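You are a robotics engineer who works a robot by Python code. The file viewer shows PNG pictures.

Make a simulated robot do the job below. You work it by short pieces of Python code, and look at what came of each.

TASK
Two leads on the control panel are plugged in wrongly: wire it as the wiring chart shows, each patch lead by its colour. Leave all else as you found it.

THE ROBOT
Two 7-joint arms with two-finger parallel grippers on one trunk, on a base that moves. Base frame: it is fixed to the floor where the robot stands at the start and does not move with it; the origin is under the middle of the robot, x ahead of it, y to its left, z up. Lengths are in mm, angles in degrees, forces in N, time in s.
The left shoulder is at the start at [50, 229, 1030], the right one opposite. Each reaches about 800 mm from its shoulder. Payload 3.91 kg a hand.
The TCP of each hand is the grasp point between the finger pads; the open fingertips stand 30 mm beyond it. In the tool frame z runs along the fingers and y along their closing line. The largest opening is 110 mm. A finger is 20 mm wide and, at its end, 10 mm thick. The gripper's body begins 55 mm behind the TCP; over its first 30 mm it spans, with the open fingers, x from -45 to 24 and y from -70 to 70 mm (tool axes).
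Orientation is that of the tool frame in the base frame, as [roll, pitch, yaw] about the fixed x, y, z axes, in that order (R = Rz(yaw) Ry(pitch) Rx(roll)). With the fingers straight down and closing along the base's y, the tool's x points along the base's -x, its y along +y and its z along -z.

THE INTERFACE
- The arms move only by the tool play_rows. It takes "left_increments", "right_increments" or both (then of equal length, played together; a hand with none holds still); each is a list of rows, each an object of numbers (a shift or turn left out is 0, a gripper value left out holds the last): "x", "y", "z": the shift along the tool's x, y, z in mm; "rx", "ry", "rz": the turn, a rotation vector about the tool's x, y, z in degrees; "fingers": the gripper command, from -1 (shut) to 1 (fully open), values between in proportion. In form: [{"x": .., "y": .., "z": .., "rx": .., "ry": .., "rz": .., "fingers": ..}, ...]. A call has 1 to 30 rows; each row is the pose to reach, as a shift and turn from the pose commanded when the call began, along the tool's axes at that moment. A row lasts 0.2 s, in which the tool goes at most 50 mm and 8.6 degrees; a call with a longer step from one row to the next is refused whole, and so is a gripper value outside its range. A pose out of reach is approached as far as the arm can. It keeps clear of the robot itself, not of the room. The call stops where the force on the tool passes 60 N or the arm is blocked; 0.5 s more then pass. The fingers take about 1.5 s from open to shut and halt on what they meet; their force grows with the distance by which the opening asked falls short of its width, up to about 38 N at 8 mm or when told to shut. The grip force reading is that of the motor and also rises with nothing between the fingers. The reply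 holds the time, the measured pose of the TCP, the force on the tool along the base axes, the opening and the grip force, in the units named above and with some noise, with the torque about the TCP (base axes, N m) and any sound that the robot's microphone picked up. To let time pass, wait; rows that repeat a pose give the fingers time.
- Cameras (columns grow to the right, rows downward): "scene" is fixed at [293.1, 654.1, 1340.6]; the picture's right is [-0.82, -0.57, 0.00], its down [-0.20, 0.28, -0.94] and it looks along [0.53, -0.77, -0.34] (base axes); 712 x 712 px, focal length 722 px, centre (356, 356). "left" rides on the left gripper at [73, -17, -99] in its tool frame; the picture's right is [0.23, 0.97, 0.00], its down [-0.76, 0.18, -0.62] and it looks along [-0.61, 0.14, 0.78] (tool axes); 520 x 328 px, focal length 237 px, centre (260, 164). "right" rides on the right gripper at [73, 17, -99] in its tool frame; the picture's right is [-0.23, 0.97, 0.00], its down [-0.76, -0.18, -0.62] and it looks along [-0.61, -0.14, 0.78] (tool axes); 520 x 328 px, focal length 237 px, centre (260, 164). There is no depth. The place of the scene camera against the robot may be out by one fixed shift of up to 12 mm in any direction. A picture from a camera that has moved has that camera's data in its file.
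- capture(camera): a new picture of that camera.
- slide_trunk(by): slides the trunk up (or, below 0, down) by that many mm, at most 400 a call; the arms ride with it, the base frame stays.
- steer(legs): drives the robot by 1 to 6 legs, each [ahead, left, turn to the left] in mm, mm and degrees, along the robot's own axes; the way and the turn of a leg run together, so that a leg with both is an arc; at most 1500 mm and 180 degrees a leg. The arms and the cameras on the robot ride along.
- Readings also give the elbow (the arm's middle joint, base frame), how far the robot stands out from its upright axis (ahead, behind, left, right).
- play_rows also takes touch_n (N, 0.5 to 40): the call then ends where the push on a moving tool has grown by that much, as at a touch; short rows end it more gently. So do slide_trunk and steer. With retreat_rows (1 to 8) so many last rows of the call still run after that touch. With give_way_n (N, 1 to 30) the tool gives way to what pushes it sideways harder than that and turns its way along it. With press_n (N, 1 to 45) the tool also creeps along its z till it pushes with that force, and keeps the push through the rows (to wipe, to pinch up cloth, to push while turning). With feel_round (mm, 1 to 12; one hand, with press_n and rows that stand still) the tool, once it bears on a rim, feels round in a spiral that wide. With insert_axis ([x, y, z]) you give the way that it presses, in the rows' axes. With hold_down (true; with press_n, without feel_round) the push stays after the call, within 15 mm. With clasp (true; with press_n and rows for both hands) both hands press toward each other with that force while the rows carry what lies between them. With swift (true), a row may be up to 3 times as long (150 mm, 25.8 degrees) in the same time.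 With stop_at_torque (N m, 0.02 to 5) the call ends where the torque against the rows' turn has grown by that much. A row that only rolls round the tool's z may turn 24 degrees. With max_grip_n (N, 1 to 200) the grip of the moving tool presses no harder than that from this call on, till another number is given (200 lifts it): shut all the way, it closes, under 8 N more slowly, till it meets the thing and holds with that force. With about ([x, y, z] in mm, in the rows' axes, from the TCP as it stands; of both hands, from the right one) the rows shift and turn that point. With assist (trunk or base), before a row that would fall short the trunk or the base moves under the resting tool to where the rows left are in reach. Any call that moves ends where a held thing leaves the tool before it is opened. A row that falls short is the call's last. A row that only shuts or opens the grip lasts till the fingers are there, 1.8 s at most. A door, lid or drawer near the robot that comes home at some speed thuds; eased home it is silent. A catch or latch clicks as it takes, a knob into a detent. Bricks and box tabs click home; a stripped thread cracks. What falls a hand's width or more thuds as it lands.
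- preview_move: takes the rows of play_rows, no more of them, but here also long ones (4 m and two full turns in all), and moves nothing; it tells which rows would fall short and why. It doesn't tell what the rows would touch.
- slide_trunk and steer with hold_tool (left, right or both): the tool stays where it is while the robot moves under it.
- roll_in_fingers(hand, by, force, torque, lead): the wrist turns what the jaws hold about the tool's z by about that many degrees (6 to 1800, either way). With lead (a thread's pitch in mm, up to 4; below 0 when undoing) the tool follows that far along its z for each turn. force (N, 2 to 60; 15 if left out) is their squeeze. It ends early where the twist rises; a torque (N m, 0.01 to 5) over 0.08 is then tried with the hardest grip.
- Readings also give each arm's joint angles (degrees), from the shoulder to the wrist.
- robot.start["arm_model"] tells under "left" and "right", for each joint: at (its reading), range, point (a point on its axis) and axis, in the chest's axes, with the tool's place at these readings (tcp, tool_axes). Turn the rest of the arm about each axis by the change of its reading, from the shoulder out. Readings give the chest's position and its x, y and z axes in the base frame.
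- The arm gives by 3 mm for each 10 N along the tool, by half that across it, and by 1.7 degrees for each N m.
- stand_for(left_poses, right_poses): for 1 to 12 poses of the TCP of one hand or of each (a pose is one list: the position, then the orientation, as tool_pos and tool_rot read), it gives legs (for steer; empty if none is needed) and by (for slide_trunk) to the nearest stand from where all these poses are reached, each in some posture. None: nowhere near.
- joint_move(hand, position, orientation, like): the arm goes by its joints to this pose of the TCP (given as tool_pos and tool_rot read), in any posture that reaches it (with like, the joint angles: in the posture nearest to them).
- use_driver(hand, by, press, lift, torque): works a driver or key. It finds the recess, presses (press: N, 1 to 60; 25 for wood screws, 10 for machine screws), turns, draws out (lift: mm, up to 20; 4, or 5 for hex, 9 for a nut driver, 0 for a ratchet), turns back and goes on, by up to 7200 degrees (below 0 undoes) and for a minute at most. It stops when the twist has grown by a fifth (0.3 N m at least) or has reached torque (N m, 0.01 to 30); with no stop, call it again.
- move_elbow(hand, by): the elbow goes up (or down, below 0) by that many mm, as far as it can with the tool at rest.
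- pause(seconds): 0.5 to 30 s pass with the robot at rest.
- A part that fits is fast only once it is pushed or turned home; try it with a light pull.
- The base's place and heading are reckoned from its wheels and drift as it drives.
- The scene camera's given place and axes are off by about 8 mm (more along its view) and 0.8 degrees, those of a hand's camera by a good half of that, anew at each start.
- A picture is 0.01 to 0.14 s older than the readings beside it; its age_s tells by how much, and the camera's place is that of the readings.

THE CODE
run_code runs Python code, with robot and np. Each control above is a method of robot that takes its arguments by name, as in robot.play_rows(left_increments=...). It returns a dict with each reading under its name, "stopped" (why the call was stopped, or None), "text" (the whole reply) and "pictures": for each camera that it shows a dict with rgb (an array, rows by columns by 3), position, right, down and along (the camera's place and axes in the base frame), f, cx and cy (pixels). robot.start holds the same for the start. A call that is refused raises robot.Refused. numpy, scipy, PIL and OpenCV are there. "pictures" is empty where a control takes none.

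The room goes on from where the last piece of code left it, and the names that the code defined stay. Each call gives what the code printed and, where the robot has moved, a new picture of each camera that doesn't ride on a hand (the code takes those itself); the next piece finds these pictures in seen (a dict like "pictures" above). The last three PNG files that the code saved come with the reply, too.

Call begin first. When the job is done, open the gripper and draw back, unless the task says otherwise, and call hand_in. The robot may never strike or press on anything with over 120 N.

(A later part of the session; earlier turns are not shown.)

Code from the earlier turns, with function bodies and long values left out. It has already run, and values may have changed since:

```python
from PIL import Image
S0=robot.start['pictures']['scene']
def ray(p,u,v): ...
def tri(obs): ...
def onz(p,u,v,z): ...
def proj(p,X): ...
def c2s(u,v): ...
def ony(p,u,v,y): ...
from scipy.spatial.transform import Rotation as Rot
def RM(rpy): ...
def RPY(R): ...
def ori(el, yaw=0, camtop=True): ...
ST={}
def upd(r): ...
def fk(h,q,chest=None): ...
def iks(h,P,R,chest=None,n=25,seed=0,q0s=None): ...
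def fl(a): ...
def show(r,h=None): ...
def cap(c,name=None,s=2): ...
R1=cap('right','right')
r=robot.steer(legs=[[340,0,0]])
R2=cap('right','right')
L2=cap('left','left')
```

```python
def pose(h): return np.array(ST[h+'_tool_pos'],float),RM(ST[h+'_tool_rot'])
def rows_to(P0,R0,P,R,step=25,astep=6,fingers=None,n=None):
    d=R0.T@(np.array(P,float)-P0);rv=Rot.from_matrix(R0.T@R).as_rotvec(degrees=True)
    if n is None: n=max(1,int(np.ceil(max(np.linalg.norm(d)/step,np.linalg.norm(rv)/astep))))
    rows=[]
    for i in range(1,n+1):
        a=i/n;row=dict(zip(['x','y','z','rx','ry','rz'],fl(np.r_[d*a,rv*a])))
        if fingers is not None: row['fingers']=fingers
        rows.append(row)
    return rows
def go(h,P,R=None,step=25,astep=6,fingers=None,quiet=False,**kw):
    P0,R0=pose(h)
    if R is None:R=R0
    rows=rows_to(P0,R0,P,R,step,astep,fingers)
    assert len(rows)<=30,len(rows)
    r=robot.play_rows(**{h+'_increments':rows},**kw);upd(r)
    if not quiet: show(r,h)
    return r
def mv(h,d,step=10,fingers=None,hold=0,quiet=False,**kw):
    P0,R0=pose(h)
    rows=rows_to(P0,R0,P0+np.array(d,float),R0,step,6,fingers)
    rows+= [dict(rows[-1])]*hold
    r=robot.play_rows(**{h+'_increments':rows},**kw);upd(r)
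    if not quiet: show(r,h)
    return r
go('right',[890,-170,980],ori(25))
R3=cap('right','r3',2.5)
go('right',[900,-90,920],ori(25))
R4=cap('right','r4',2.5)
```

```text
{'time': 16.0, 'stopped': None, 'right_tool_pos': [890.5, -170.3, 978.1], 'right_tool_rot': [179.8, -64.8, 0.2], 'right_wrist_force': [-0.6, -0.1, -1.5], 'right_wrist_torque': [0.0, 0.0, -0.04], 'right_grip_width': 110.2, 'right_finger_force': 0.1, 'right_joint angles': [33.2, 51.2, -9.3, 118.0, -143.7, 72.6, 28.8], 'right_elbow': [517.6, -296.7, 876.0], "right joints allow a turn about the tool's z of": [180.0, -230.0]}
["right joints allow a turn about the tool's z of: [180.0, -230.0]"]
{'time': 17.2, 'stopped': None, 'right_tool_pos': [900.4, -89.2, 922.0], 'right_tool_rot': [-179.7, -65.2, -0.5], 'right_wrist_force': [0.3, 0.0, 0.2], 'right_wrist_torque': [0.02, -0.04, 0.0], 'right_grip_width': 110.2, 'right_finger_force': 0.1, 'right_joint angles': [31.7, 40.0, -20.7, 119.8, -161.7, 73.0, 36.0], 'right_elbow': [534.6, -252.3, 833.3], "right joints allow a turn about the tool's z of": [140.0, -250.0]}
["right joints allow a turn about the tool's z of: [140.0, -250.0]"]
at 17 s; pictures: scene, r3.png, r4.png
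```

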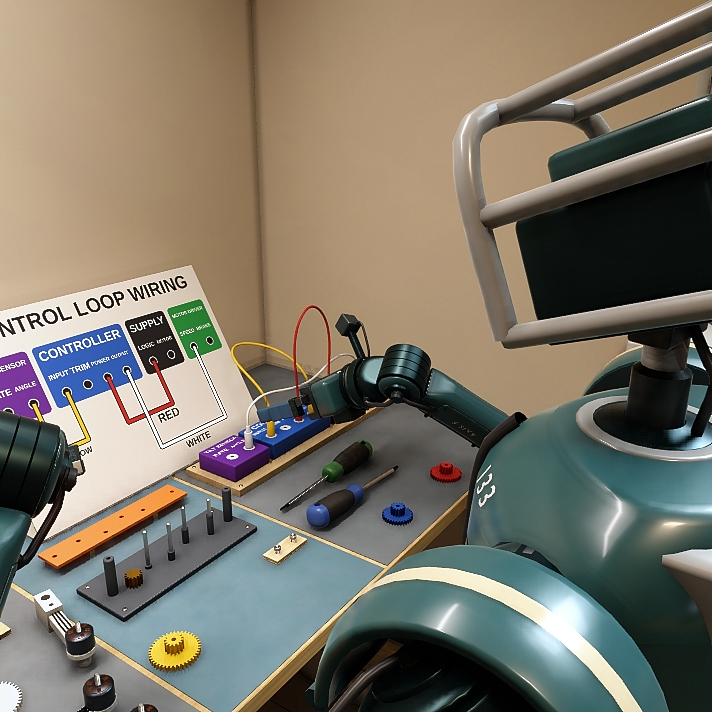

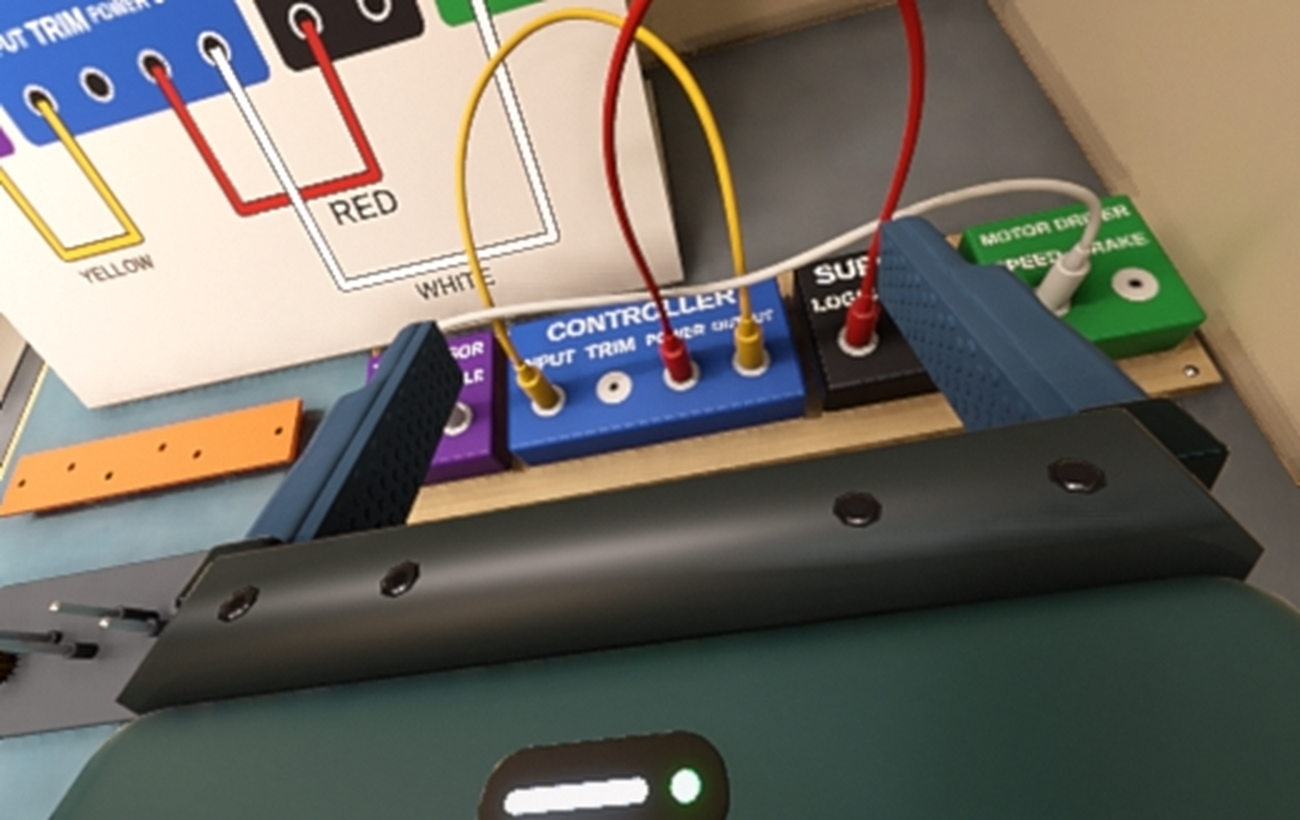

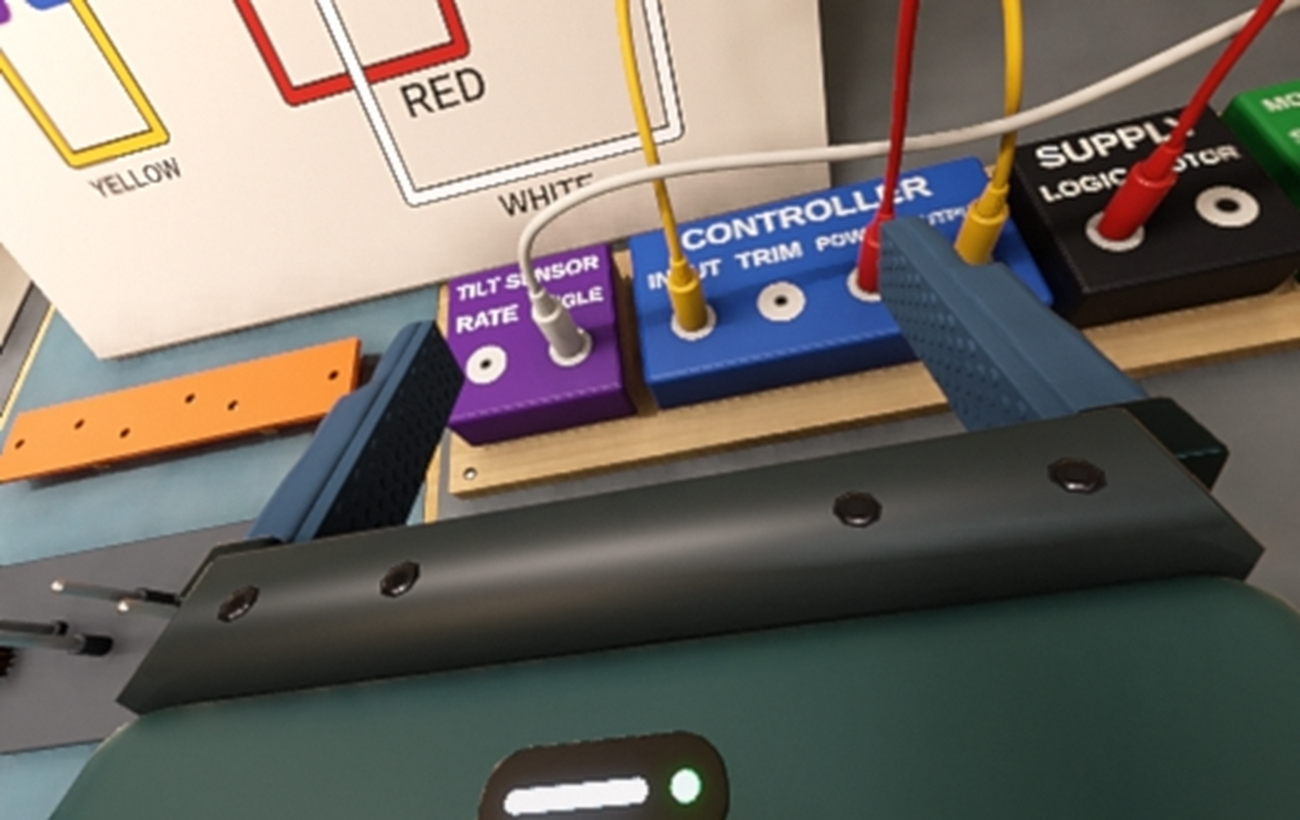

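```python
def dark_center(p,u,v,rad=3):
    g=p['rgb'].astype(float).mean(2);u0,v0=int(round(u)),int(round(v))
    w=g[v0-rad:v0+rad+1,u0-rad:u0+rad+1];yy,xx=np.mgrid[v0-rad:v0+rad+1,u0-rad:u0+rad+1]
    m=((xx-u)**2+(yy-v)**2<=rad**2)
    ww=np.clip(np.percentile(w[m],70)-w-15,0,None)*m
    return (ww*xx).sum()/ww.sum()+0.5,(ww*yy).sum()/ww.sum()+0.5
def o(p,u,v,s): return (p,u/s,v/s)
print('trim',tri([o(R2,594,223,2),o(R3,614,387,2.5),o(R4,781,301,2.5)]))
print('rate',tri([o(R2,443,255,2),o(R4,486,364,2.5)]), tri([o(R2,443,255,2),o(R4,486,364,2.5),o(L2,866,209,2)]))
print('motor',tri([o(R2,809,178,2),o(R4,1227,206,2.5)]))
print('brake',tri([o(R2,937,151,2),o(R3,1135,284,2.5)]))
print('inp',tri([o(R2,548,232,2),o(R3,546,400,2.5),o(R4,693,321,2.5)]))
print('inp top',tri([o(R3,530,375,2.5),o(R4,683,279,2.5)]))
print('inp boot',tri([o(R3,521,364,2.5),o(R4,678,258,2.5)]))
print('out top',tri([o(R3,748,334,2.5),o(R4,989,211,2.5)]))
print('logic',tri([o(R3,858,340,2.5),o(R4,1115,230,2.5)]))
print('logic top',tri([o(R3,864,311,2.5),o(R4,1153,178,2.5)]))
print('scr',tri([o(R2,435,309,2),o(R4,470,473,2.5)]))
# leads
def curve(pa,A,pb,B):
    B=np.array(B,float);t=np.linspace(0,len(B)-1,400);Bi=np.c_[np.interp(t,range(len(B)),B[:,0]),np.interp(t,range(len(B)),B[:,1])]
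    for a in A:
        res=[tri([(pa,*a),(pb,*b)]) for b in Bi[::2]]
        e=np.array([x[1][0] for x in res]);idx=[i for i in range(1,len(e)-1) if e[i]<=e[i-1] and e[i]<e[i+1] and e[i]<4]
        print(np.round(a),[res[i][0] for i in idx])
Ys=[c2s(*a) for a in [(502,690),(490,620),(455,555),(400,490),(340,425),(312,365),(335,325),(400,315),(500,342),(600,395),(660,450),(695,505),(707,570)]]
Y3=np.array([(521,364),(487,300),(467,230),(461,160),(480,80),(520,32),(575,12),(640,32),(700,100),(732,200),(745,310)])/2.5
print('yellow');curve(R3,Y3,S0,Ys)
Ws=[c2s(*a) for a in [(388,740),(390,670),(415,610),(470,575),(550,552),(635,535),(700,500),(760,445),(800,410),(850,378),(890,372),(925,395),(938,450)]]
W4=np.array([(537,292),(525,250),(560,205),(660,172),(800,156),(900,146),(1010,122),(1130,75),(1240,25)])/2.5
print('white');curve(R4,W4,S0,Ws)
o_,d_=ray(S0,*c2s(712,130));print('red top',o_+d_*(979-o_[0])/d_[0])
```

```text
trim (array([ 975.1, -131. ,  839.1]), [0.6, 0.5, 0.8])
rate (array([971.5, -12.8, 843.3]), [0.2, 0.2]) (array([971.6, -10.7, 836.3]), [2.5, 4.0, 6.5])
motor (array([ 975.9, -282.5,  840.2]), [0.8, 0.8])
brake (array([ 976.2, -365.7,  840.2]), [0.5, 0.5])
inp (array([974.9, -96.2, 839. ]), [0.5, 0.1, 0.4])
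inp top (array([977.1, -96.9, 861.7]), [0.4, 0.4])
inp boot (array([976.5, -97.2, 873.4]), [0.6, 0.6])
out top (array([ 974.9, -198.4,  864.6]), [0.9, 0.9])
logic (array([ 977.2, -248.7,  837.5]), [0.8, 0.8])
logic top (array([ 976.3, -248.5,  862.2]), [0.7, 0.7])
scr (array([938.6,   7.6, 814.3]), [0.7, 0.7])
yellow
[208. 146.] [array([974.5, -98.4, 875.4]), array([ 928.1, -127.4,  944.8])]
[195. 120.] [array([986.3, -97.4, 908. ]), array([ 942. , -123.2,  959.2])]
[187.  92.] [array([1007.1,  -97.2,  926.3]), array([ 960.8, -121. ,  968.5])]
[184.  64.] [array([1031. , -100.1,  939.3]), array([ 983.9, -120.7,  973.9])]
[192.  32.] [array([1058.2, -112.9,  950.6]), array([1019.9, -125.4,  973.4])]
[208.  13.] [array([1072.2, -131.7,  956. ]), array([1056. , -135.4,  964.8])]
[230.   5.] [array([1091.7, -152. ,  947.1]), array([1077.4, -153.9,  954.8])]
[256.  13.] [array([1118.7, -175.1,  916.4]), array([1063.3, -177.5,  948.8])]
[280.  40.] [array([1112.6, -198.2,  877.5]), array([1035. , -195.1,  935.3])]
[293.  80.] [array([1080.4, -206.3,  836.4]), array([ 999.8, -200.1,  918. ])]
[298. 124.] [array([ 974. , -198.5,  882.5])]
white
[215. 117.] [array([973.7, -47.6, 876.1]), array([916.2, -73.6, 942.1])]
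[210. 100.] [array([975. , -51.1, 894.9]), array([935.6, -67.7, 934.5])]
[224.  82.] [array([980.2, -66.3, 904.3]), array([960.5, -72.1, 922.2])]
[264.  69.] [array([1011. ,  -95.6,  880.8]), array([976.4, -98.1, 911. ])]
[320.  62.] [array([1082.2, -160.2,  807.9]), array([ 976.7, -137.2,  904.6])]
[360.  58.] [array([ 977.8, -165.6,  898.5])]
[404.  49.] [array([ 975.6, -193.9,  900. ]), array([ 917.8, -159.4,  950.9])]
[452.  30.] [array([ 975.4, -221. ,  906.3])]
[496.  10.] [array([ 985.4, -252.2,  904.8])]
red top [ 979.  -214.3 1021.1]
at 17 s; pictures: none, as the robot has not moved
```

```python
for ch in ([440,170,1030,0],[470,170,1080,0],[470,170,1150,0]):
  for P,el in (([975,-199,873],90),([1030,-199,1020],90),([975,-12,873],90)):
    s=iks('right',np.array(P,float),ori(el),chest=ch,n=14)
    s=sorted(s,key=lambda a:a[1][2])
    print(ch,P,len(s))
    for q,e in s[:1]+s[len(s)//2:len(s)//2+1]: print('   ',q,e)
    if s: print('    min y',min(e[1] for q,e in s))
o_,d_=ray(S0,193,265);print('chart top right',o_+d_*(0-o_[1])/d_[1])
print(onz(R1,60,205,0),onz(R1,0,205,0),onz(R1,348,150,0))
pv=robot.preview_move(left_increments=rows_to(*pose('left'),[760,330,1000],ori(75,-20)));print(pv['text'])
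```

```text
[440, 170, 1030, 0] [975, -199, 873] 4
    [ 104.3  -19.7  106.6   75.8 -106.   -82.3  127. ] [ 780.5   27.5 1097.9]
    [ 121.9   44.8 -138.3   75.8  -61.5   73.6   17.2] [ 692.4 -268.1 1138.5]
    min y -278.7501215576144
[440, 170, 1030, 0] [1030, -199, 1020] 3
    [ 102.4   -5.1   72.6   40.4  -84.  -111.4  144. ] [ 791.9  -50.4 1102.6]
    [117.2  -4.1 115.7  40.4  55.2  96.7 -32.2] [ 770.2  -55.1 1163.9]
    min y -186.78079018381266
[440, 170, 1030, 0] [975, -12, 873] 2
    [  84.2   33.6  -75.    81.8   83.3 -100.8 -133. ] [ 758.1 -214.3 1008. ]
    [ 125.2   20.  -143.6   81.4  -46.2   63.    34.1] [ 740.7 -153.6 1187.1]
    min y -214.25595975757614
[470, 170, 1080, 0] [975, -199, 873] 4
    [107.3 -19.9 118.6  85.   70.7  70.1 -57.6] [ 806.8   29.9 1159.4]
    [108.8 -19.3 120.8  85.1  68.8  68.5 -57. ] [ 805.8   26.9 1166.2]
    min y -293.9650963603675
[470, 170, 1080, 0] [1030, -199, 1020] 3
    [  96.4   44.3  -74.7   61.5   84.4 -109.5 -163.2] [ 753.1 -261.8 1111.4]
    [-51.6 144.   38.1  61.3 -50.7  84.2   8.9] [ 731.9 -231.1 1228.1]
    min y -261.8216620471671
[470, 170, 1080, 0] [975, -12, 873] 1
    [ 122.5   22.8 -144.    90.6  -53.6   55.6   41.4] [ 773.5 -168.1 1222.5]
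    [ 122.5   22.8 -144.    90.6  -53.6   55.6   41.4] [ 773.5 -168.1 1222.5]
    min y -168.08067324998
[470, 170, 1150, 0] [975, -199, 873] 5
    [ 61.  -19.4  62.5  82.5 119.8 101.5 -53.3] [ 785.2   27.1 1013.2]
    [  69.8   56.9  -76.2   83.1   79.5  -85.4 -154.6] [ 695.7 -308.1 1090.4]
    min y -308.05646861979835
[470, 170, 1150, 0] [1030, -199, 1020] 6
    [  82.4   45.5  -63.7   66.4   76.3 -106.7 -162.4] [ 749.  -267.7 1128.4]
    [-62.9 137.2  51.5  66.4 -64.1  81.2  14.9] [ 737.7 -258.1 1247.3]
    min y -275.0853935826951
[470, 170, 1150, 0] [975, -12, 873] 1
    [ 109.9   25.6 -137.8   88.3  -66.3   53.9   47.1] [ 793.4 -180.6 1233.2]
    [ 109.9   25.6 -137.8   88.3  -66.3   53.9   47.1] [ 793.4 -180.6 1233.2]
    min y -180.5927848802164
chart top right [1010.     0.  1123.2]
[ 722.2 1255.4    0. ] [ 788.  1688.9    0. ] [ 740.2 -383.4    0. ]
every row is in reach
at 17 s; pictures: scene
```

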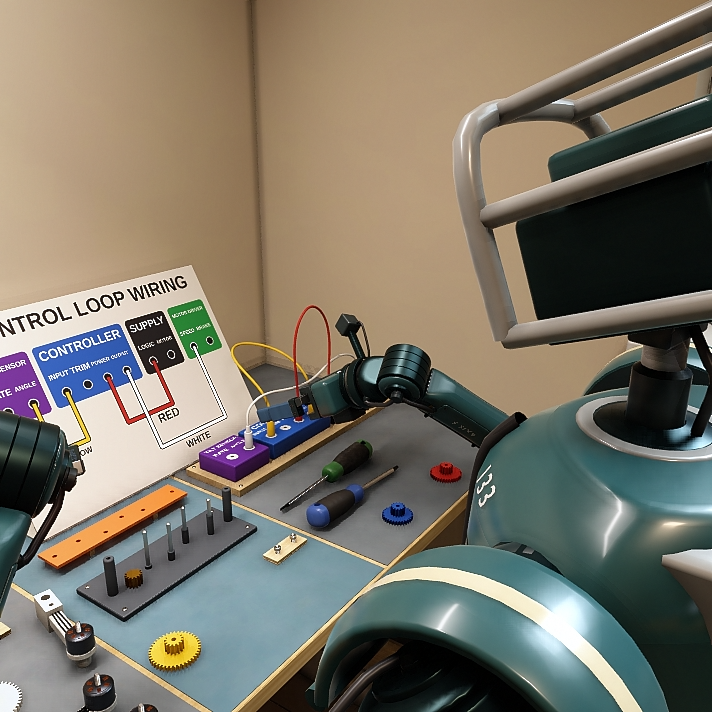

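```python
cbr=tri([o(R2,624,137,2),o(R3,684,281,2.5)]);print('chart BR',cbr)
cbl=tri([o(R2,192,238,2),o(R3,91,408,2.5),o(R4,101,359,2.5)]);print('chart BL',cbl)
print('red corner',tri([o(R2,312,93,2),o(R3,244,211,2.5),o(R4,294,98,2.5)]))
print('white corner',tri([o(R2,538,108,2),o(R3,553,237,2.5),o(R4,678,131,2.5)]))
print('inp socket on chart',tri([o(R2,162,12,2),o(R3,39,99,2.5),(S0,66,391)]))
print('top right',ony(S0,193,265,cbr[0][1]-6))
go('right',[860,-110,1000],ori(40))
go('left',[760,330,1000],ori(75,-20))
L3=cap('left','left')
```

```text
chart BR (array([1064.9, -171.2,  795.6]), [0.5, 0.5])
chart BL (array([1056.1,  248.1,  804.7]), [0.2, 1.2, 1.1])
red corner (array([1105.4,   63.7,  886.6]), [0.4, 0.9, 0.8])
white corner (array([1078.8, -103.6,  841.5]), [0.4, 0.6, 0.2])
inp socket on chart (array([1138. ,  129.6,  952.8]), [1.9, 1.4, 2.5])
top right [1204.1 -177.2 1064.3]
{'time': 18.5, 'stopped': None, 'right_tool_pos': [858.6, -111.4, 998.7], 'right_tool_rot': [-179.9, -50.3, 0.2], 'right_wrist_force': [-0.2, 0.4, -1.0], 'right_wrist_torque': [0.05, 0.01, -0.01], 'right_grip_width': 110.2, 'right_finger_force': 0.1, 'right_joint angles': [50.3, 45.2, -19.3, 120.2, -137.3, 98.6, 34.5], 'right_elbow': [573.3, -270.9, 906.1], "right joints allow a turn about the tool's z of": [160.0, -220.0]}
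["right joints allow a turn about the tool's z of: [160.0, -220.0]"]
{'time': 20.9, 'stopped': None, 'left_tool_pos': [759.8, 329.1, 1000.4], 'left_tool_rot': [-180.0, -15.0, -19.9], 'left_wrist_force': [-0.4, -0.1, -0.1], 'left_wrist_torque': [0.01, 0.01, -0.04], 'left_grip_width': 110.1, 'left_finger_force': 0.0, 'left_joint angles': [87.4, 41.0, -57.0, 114.6, -91.0, 110.0, 50.3], 'left_elbow': [630.0, 590.1, 1031.9], "left joints allow a turn about the tool's z of": [220.0, -120.0]}
["left joints allow a turn about the tool's z of: [220.0, -120.0]"]
at 21 s; pictures: scene, left.png
```

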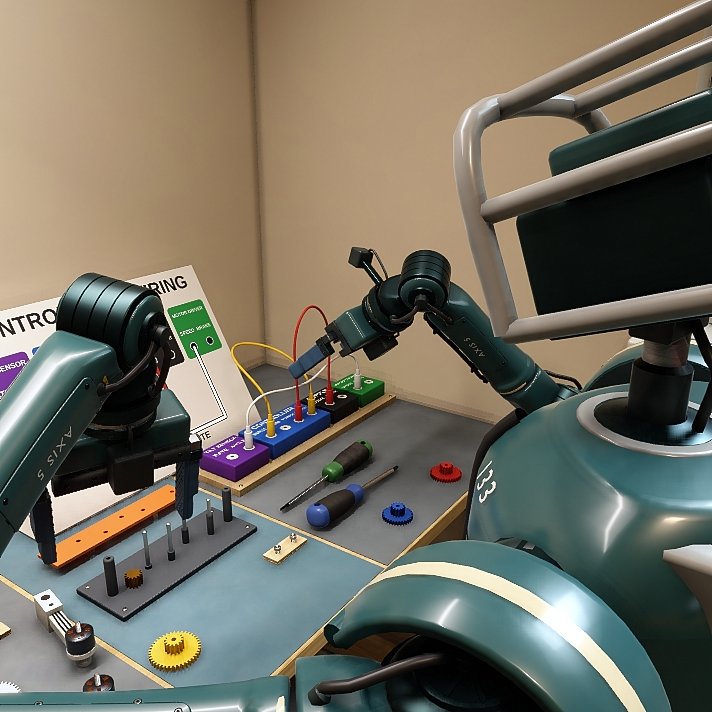

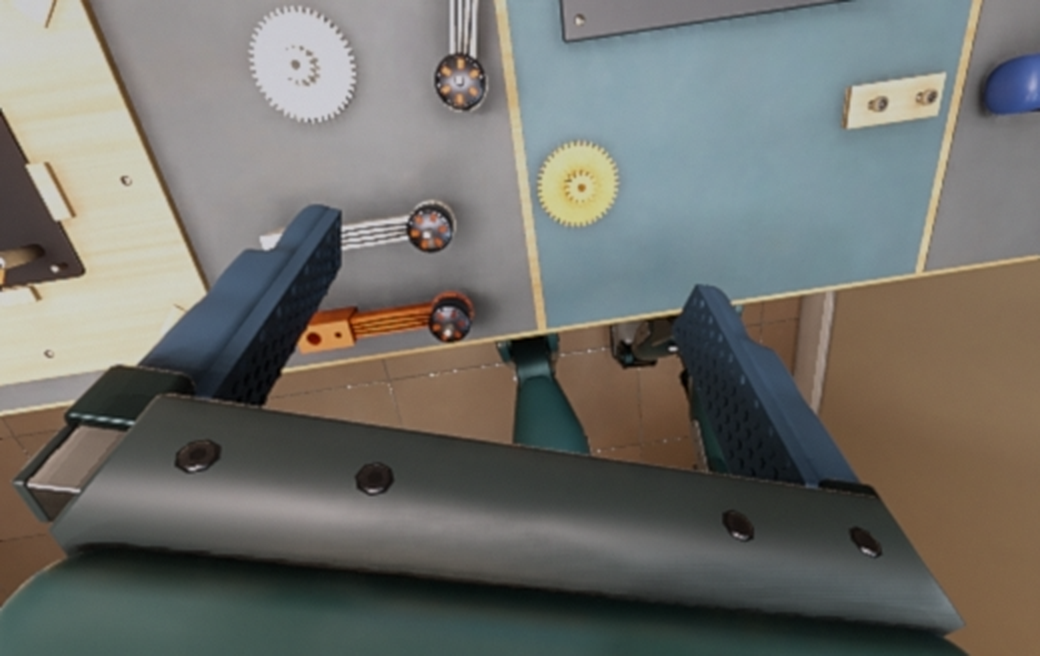

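```python
pv=robot.preview_move(left_increments=rows_to(*pose('left'),[720,330,930],ori(95,20)));print(pv['text'])
if 'every row' in pv['text']:
    go('left',[720,330,930],ori(95,20))
    L4=cap('left','left')
```

```text
every row is in reach
{'time': 23.0, 'stopped': None, 'left_tool_pos': [721.2, 330.5, 928.5], 'left_tool_rot': [-180.0, 4.9, 20.0], 'left_wrist_force': [0.2, -1.2, -0.4], 'left_wrist_torque': [0.0, 0.0, -0.02], 'left_grip_width': 110.1, 'left_finger_force': 0.1, 'left_joint angles': [93.9, 44.5, -78.0, 114.0, -76.1, 102.2, 91.2], 'left_elbow': [619.8, 607.9, 1053.3], "left joints allow a turn about the tool's z of": [260.0, -80.0]}
["left joints allow a turn about the tool's z of: [260.0, -80.0]"]
at 23 s; pictures: scene, left.png
```

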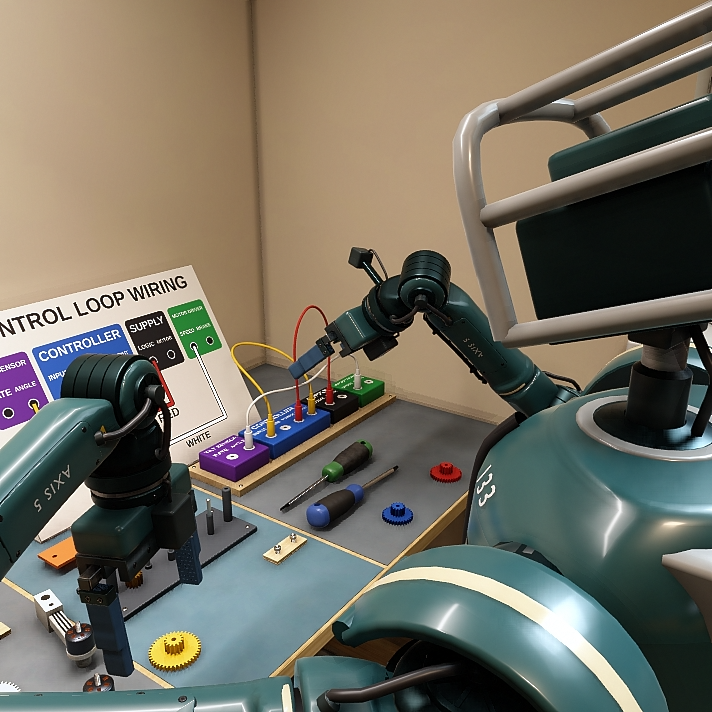

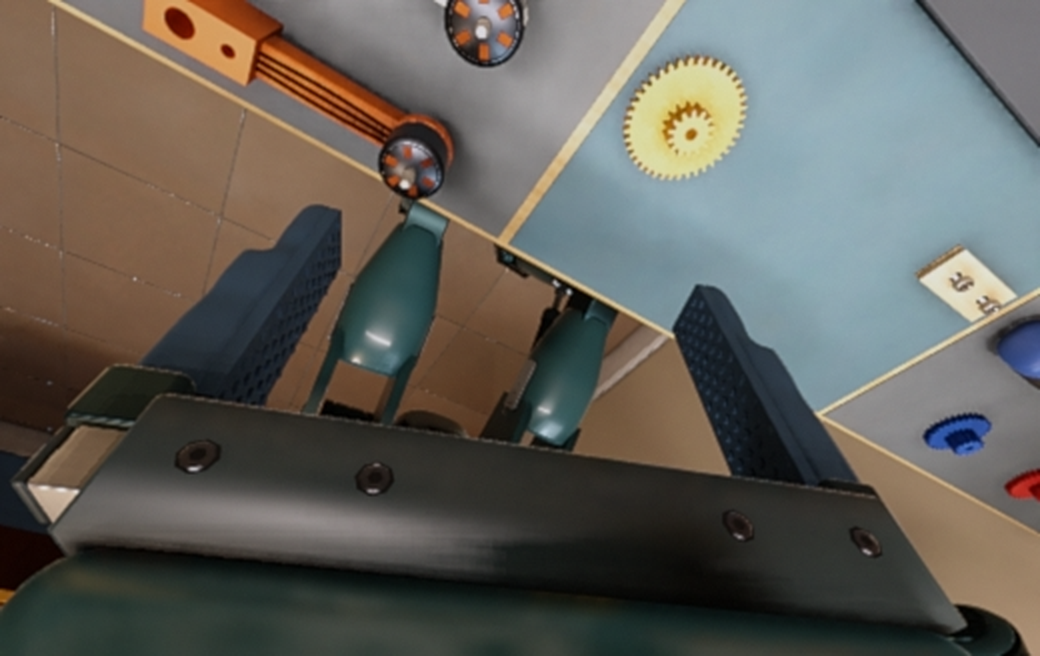

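```python
print('knee',tri([o(L3,535,375,2),o(L4,424,230,2)]))
S1=seen['scene']
# chest front: silhouette in the scene picture, on the robot's mid plane
for uv in [(466,540),(472,480),(500,425),(456,140),(500,340)]: print(uv,ony(S1,*uv,170),ony(S1,*uv,120),ony(S1,*uv,240))
print(ST['chest position'],ST['trunk travel left (down, up)'])
go('left',[780,380,1030],ori(50,-10))
```

```text
knee (array([492.4, 316.3, 566.4]), [1.2, 1.2])
(466, 540) [514.1 170.  981.7] [537.  120.  944.6] [ 482.2  240.  1033.6]
(472, 480) [ 512.1  170.  1040.4] [ 534.7  120.  1009.4] [ 480.4  240.  1083.8]
(500, 425) [ 491.4  170.  1096. ] [ 511.9  120.  1070.7] [ 462.7  240.  1131.4]
(456, 140) [ 541.   170.  1307.8] [ 566.6  120.  1304.4] [ 505.1  240.  1312.6]
(500, 340) [ 496.5  170.  1165.1] [ 517.5  120.  1147. ] [ 467.1  240.  1190.5]
[338.0, 169.6, 1030.9] [-251.0, 252.0]
{'time': 25.2, 'stopped': None, 'left_tool_pos': [778.9, 380.2, 1032.7], 'left_tool_rot': [-179.8, -39.9, -10.4], 'left_wrist_force': [-0.8, -0.5, -0.2], 'left_wrist_torque': [0.01, 0.0, 0.01], 'left_grip_width': 110.1, 'left_finger_force': 0.1, 'left_joint angles': [99.7, 60.1, -69.5, 127.0, -102.0, 87.9, 55.4], 'left_elbow': [553.3, 661.0, 1069.5], "left joints allow a turn about the tool's z of": [230.0, -120.0]}
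["left joints allow a turn about the tool's z of: [230.0, -120.0]"]
at 25 s; pictures: scene
```

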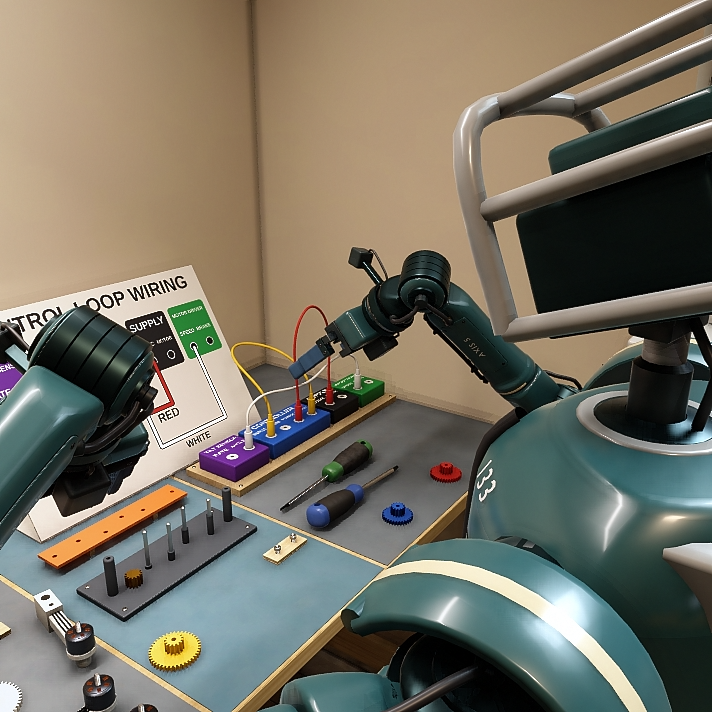

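```python
r=robot.slide_trunk(by=50);upd(r)
go('right',[890,-30,1060],ori(55))
r=robot.move_elbow(hand='right',by=150);show(r,'right');print(r['stands out'],r['chest position'])
```

```text
{'time': 27.6, 'stopped': None, 'right_tool_pos': [890.4, -30.2, 1058.3], 'right_tool_rot': [-179.8, -34.9, -0.4], 'right_wrist_force': [0.6, 0.8, -0.4], 'right_wrist_torque': [-0.01, -0.01, 0.01], 'right_grip_width': 110.2, 'right_finger_force': 0.0, 'right_joint angles': [74.4, 35.4, -43.5, 102.6, -127.6, 106.8, 45.4], 'right_elbow': [645.5, -224.3, 1028.8], "right joints allow a turn about the tool's z of": [130.0, -230.0]}
["right joints allow a turn about the tool's z of: [130.0, -230.0]"]
{'time': 29.4, 'stopped': None, 'right_tool_pos': [890.8, -30.8, 1056.9], 'right_tool_rot': [-179.7, -35.0, -0.4], 'right_wrist_force': [0.1, 0.8, -0.7], 'right_wrist_torque': [0.01, -0.04, -0.03], 'right_grip_width': 110.2, 'right_finger_force': 0.0, 'right_joint angles': [114.7, 46.4, -98.1, 102.4, -100.8, 76.6, 58.5], 'right_elbow': [601.6, -267.7, 1178.7]}
[577.0, 295.0, 553.0, 505.0] [338.3, 170.5, 1083.0]
at 29 s; pictures: scene
```

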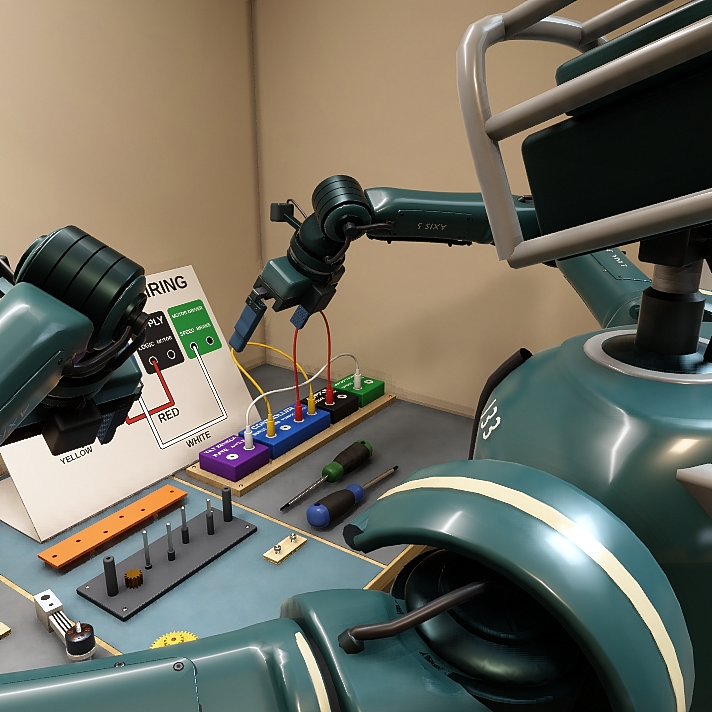

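```python
r=robot.steer(legs=[[60,-15,22]],hold_tool='right');show(r);print(r['robot x, y, heading'],r['stands out'],r['chest position'])
```

```text
{'time': 33.3, 'stopped': None, 'left_tool_pos': [727.2, 529.2, 1081.9], 'left_tool_rot': [-179.9, -39.9, 12.3], 'left_wrist_force': [0.6, -0.1, 0.4], 'left_wrist_torque': [0.02, 0.01, 0.01], 'left_grip_width': 110.1, 'left_finger_force': 0.1, 'left_joint angles': [101.5, 60.1, -71.1, 126.6, -101.2, 87.5, 55.6], 'left_elbow': [409.1, 702.2, 1123.3], 'right_tool_pos': [892.4, -26.1, 1058.5], 'right_tool_rot': [-179.9, -35.3, 0.3], 'right_wrist_force': [-0.2, 0.3, 0.3], 'right_wrist_torque': [0.02, -0.04, -0.01], 'right_grip_width': 110.2, 'right_finger_force': 0.1, 'right_joint angles': [124.4, 85.4, -94.2, 132.9, -100.6, 97.1, 65.9], 'right_elbow': [689.3, -290.8, 1104.7]}
[398.2, 168.8, 23.0] [481.0, 295.0, 553.0, 599.0] [398.2, 167.6, 1081.5]
at 33 s; pictures: scene
```

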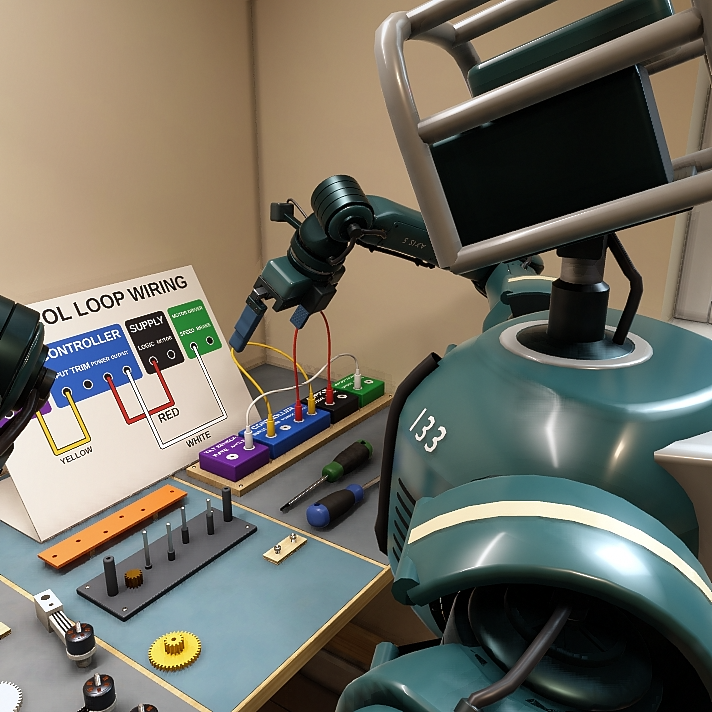

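```python
VIEWS=[]
def view(name=None,s=2.5):
    q=cap('right',name,s);q['tool']=pose('right');VIEWS.append(q);return q
def fing(w): return w/55-1
go('right',[950,-40,1050],ori(70),fingers=fing(24));view('v0')
go('right',[975,-60,1000],ori(90));view('v1')
go('right',[975,-20,950],ori(90));view('v2')
```

```text
{'time': 34.3, 'stopped': None, 'right_tool_pos': [949.0, -39.7, 1050.1], 'right_tool_rot': [-179.7, -20.0, -0.1], 'right_wrist_force': [-0.3, 0.2, 0.0], 'right_wrist_torque': [0.01, -0.03, -0.01], 'right_grip_width': 39.3, 'right_finger_force': 0.0, 'right_joint angles': [120.2, 77.5, -95.8, 110.6, -92.0, 98.3, 54.2], 'right_elbow': [722.3, -270.8, 1124.9], "right joints allow a turn about the tool's z of": [110.0, -220.0]}
["right joints allow a turn about the tool's z of: [110.0, -220.0]"]
{'time': 35.7, 'stopped': None, 'right_tool_pos': [974.9, -60.4, 1000.5], 'right_tool_rot': [179.8, 0.0, 0.2], 'right_wrist_force': [-1.1, 0.2, 0.8], 'right_wrist_torque': [-0.01, 0.01, 0.0], 'right_grip_width': 24.4, 'right_finger_force': 0.0, 'right_joint angles': [112.7, 71.2, -99.1, 91.1, -82.6, 102.5, 42.8], 'right_elbow': [747.8, -243.4, 1126.2], "right joints allow a turn about the tool's z of": [130.0, -210.0]}
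["right joints allow a turn about the tool's z of: [130.0, -210.0]"]
{'time': 36.7, 'stopped': None, 'right_tool_pos': [974.2, -20.8, 949.1], 'right_tool_rot': [179.7, -0.2, 0.1], 'right_wrist_force': [0.0, -0.6, -0.3], 'right_wrist_torque': [0.01, 0.04, 0.0], 'right_grip_width': 24.4, 'right_finger_force': 0.1, 'right_joint angles': [106.9, 68.4, -101.9, 94.6, -83.8, 93.5, 48.6], 'right_elbow': [759.8, -229.5, 1119.6], "right joints allow a turn about the tool's z of": [120.0, -220.0]}
["right joints allow a turn about the tool's z of: [120.0, -220.0]"]
at 37 s; pictures: scene, v0.png, v1.png, v2.png
```

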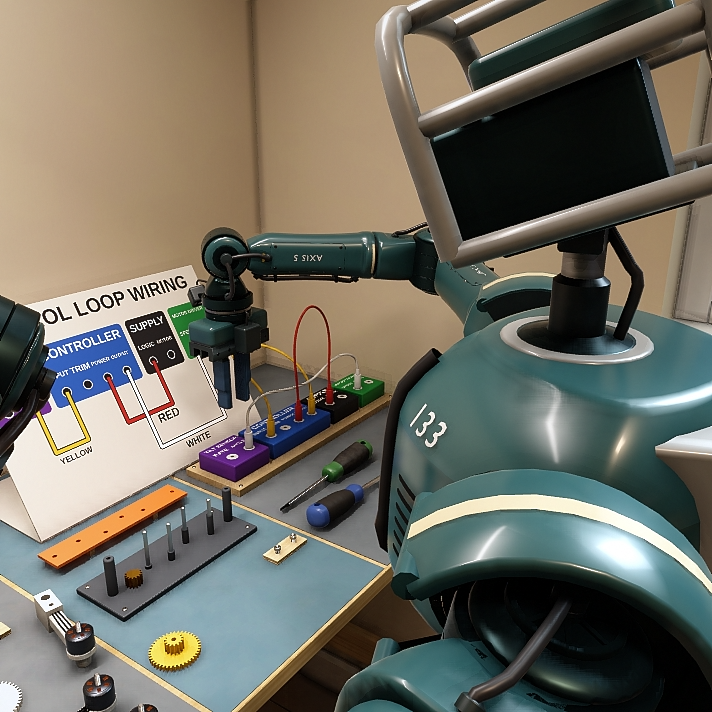

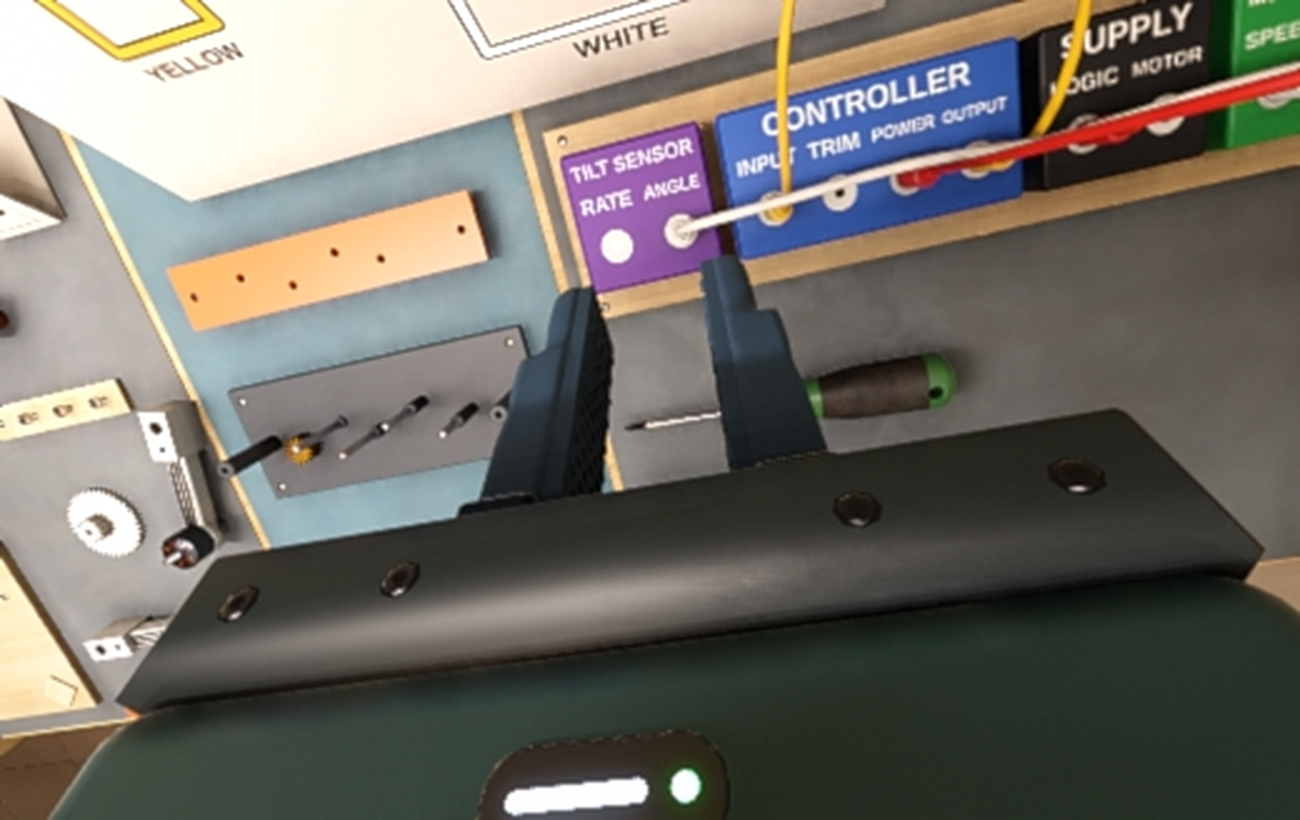

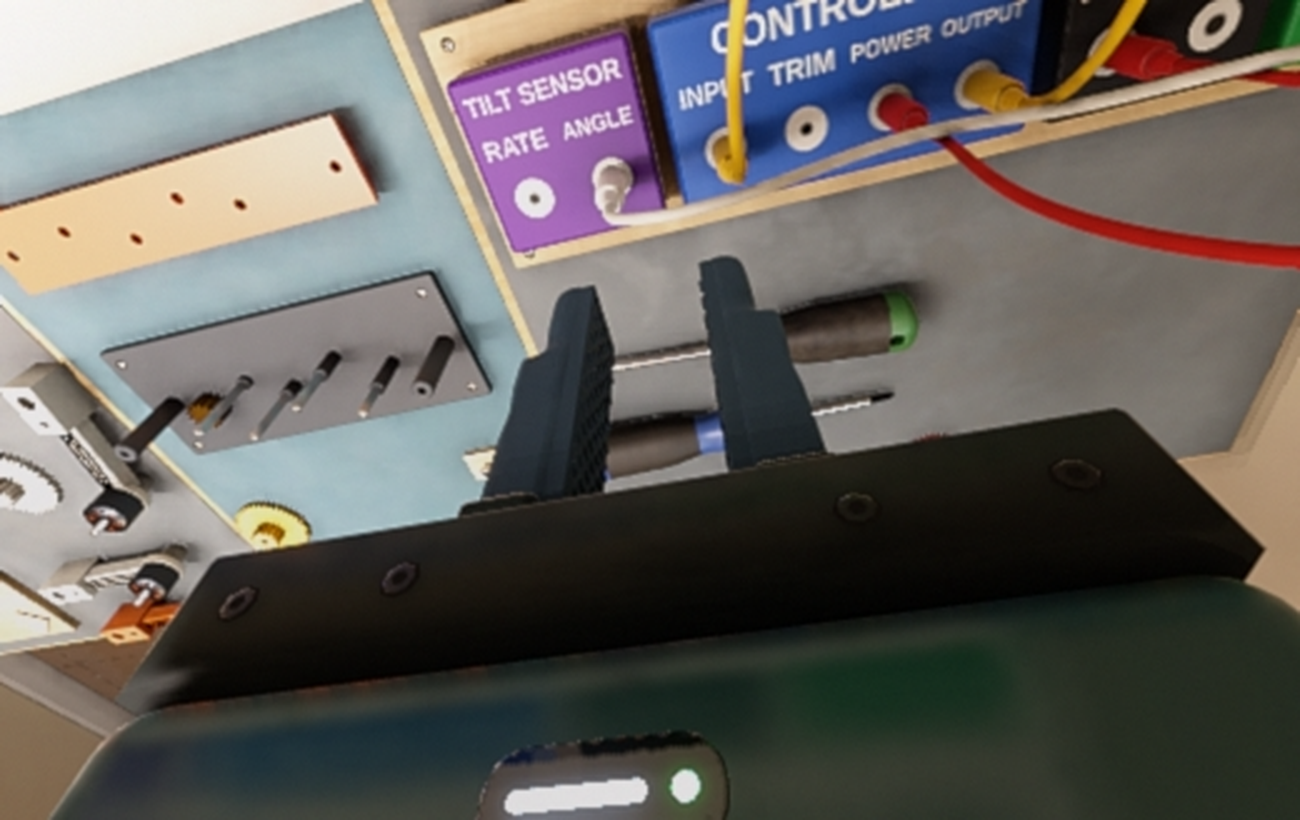

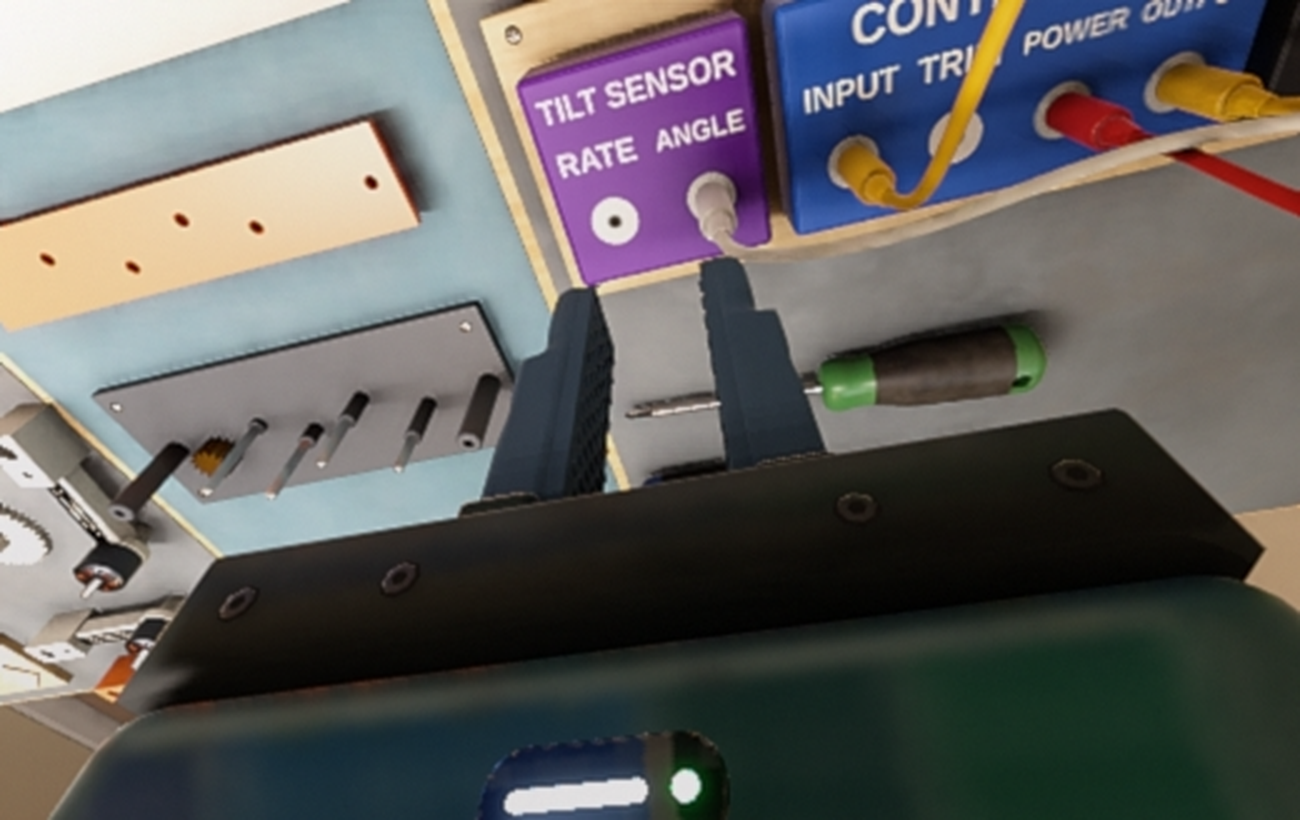

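```python
go('right',[970,-5,965],ori(90,65),quiet=True);view('v3')
go('right',[970,-5,965],ori(90,-70),quiet=True,astep=7);view('v4')
go('right',[930,0,935],ori(50,0),quiet=True);view('v5')
show(robot.pause(seconds=0.5),'right')
```

```text
{'time': 47.5, 'stopped': None, 'right_tool_pos': [929.4, -0.1, 935.9], 'right_tool_rot': [-179.8, -39.5, 0.0], 'right_wrist_force': [0.0, -0.1, -0.2], 'right_mean force': [-0.1, 0.31, -0.18], 'right_wrist_torque': [-0.01, 0.01, 0.0], 'right_grip_width': 24.4, 'right_finger_force': 0.1, 'right_joint angles': [106.8, 82.9, -108.1, 134.1, -128.2, 77.7, 79.0], 'right_elbow': [708.2, -284.2, 1095.6]}
at 47 s; pictures: scene, v3.png, v4.png, v5.png
```

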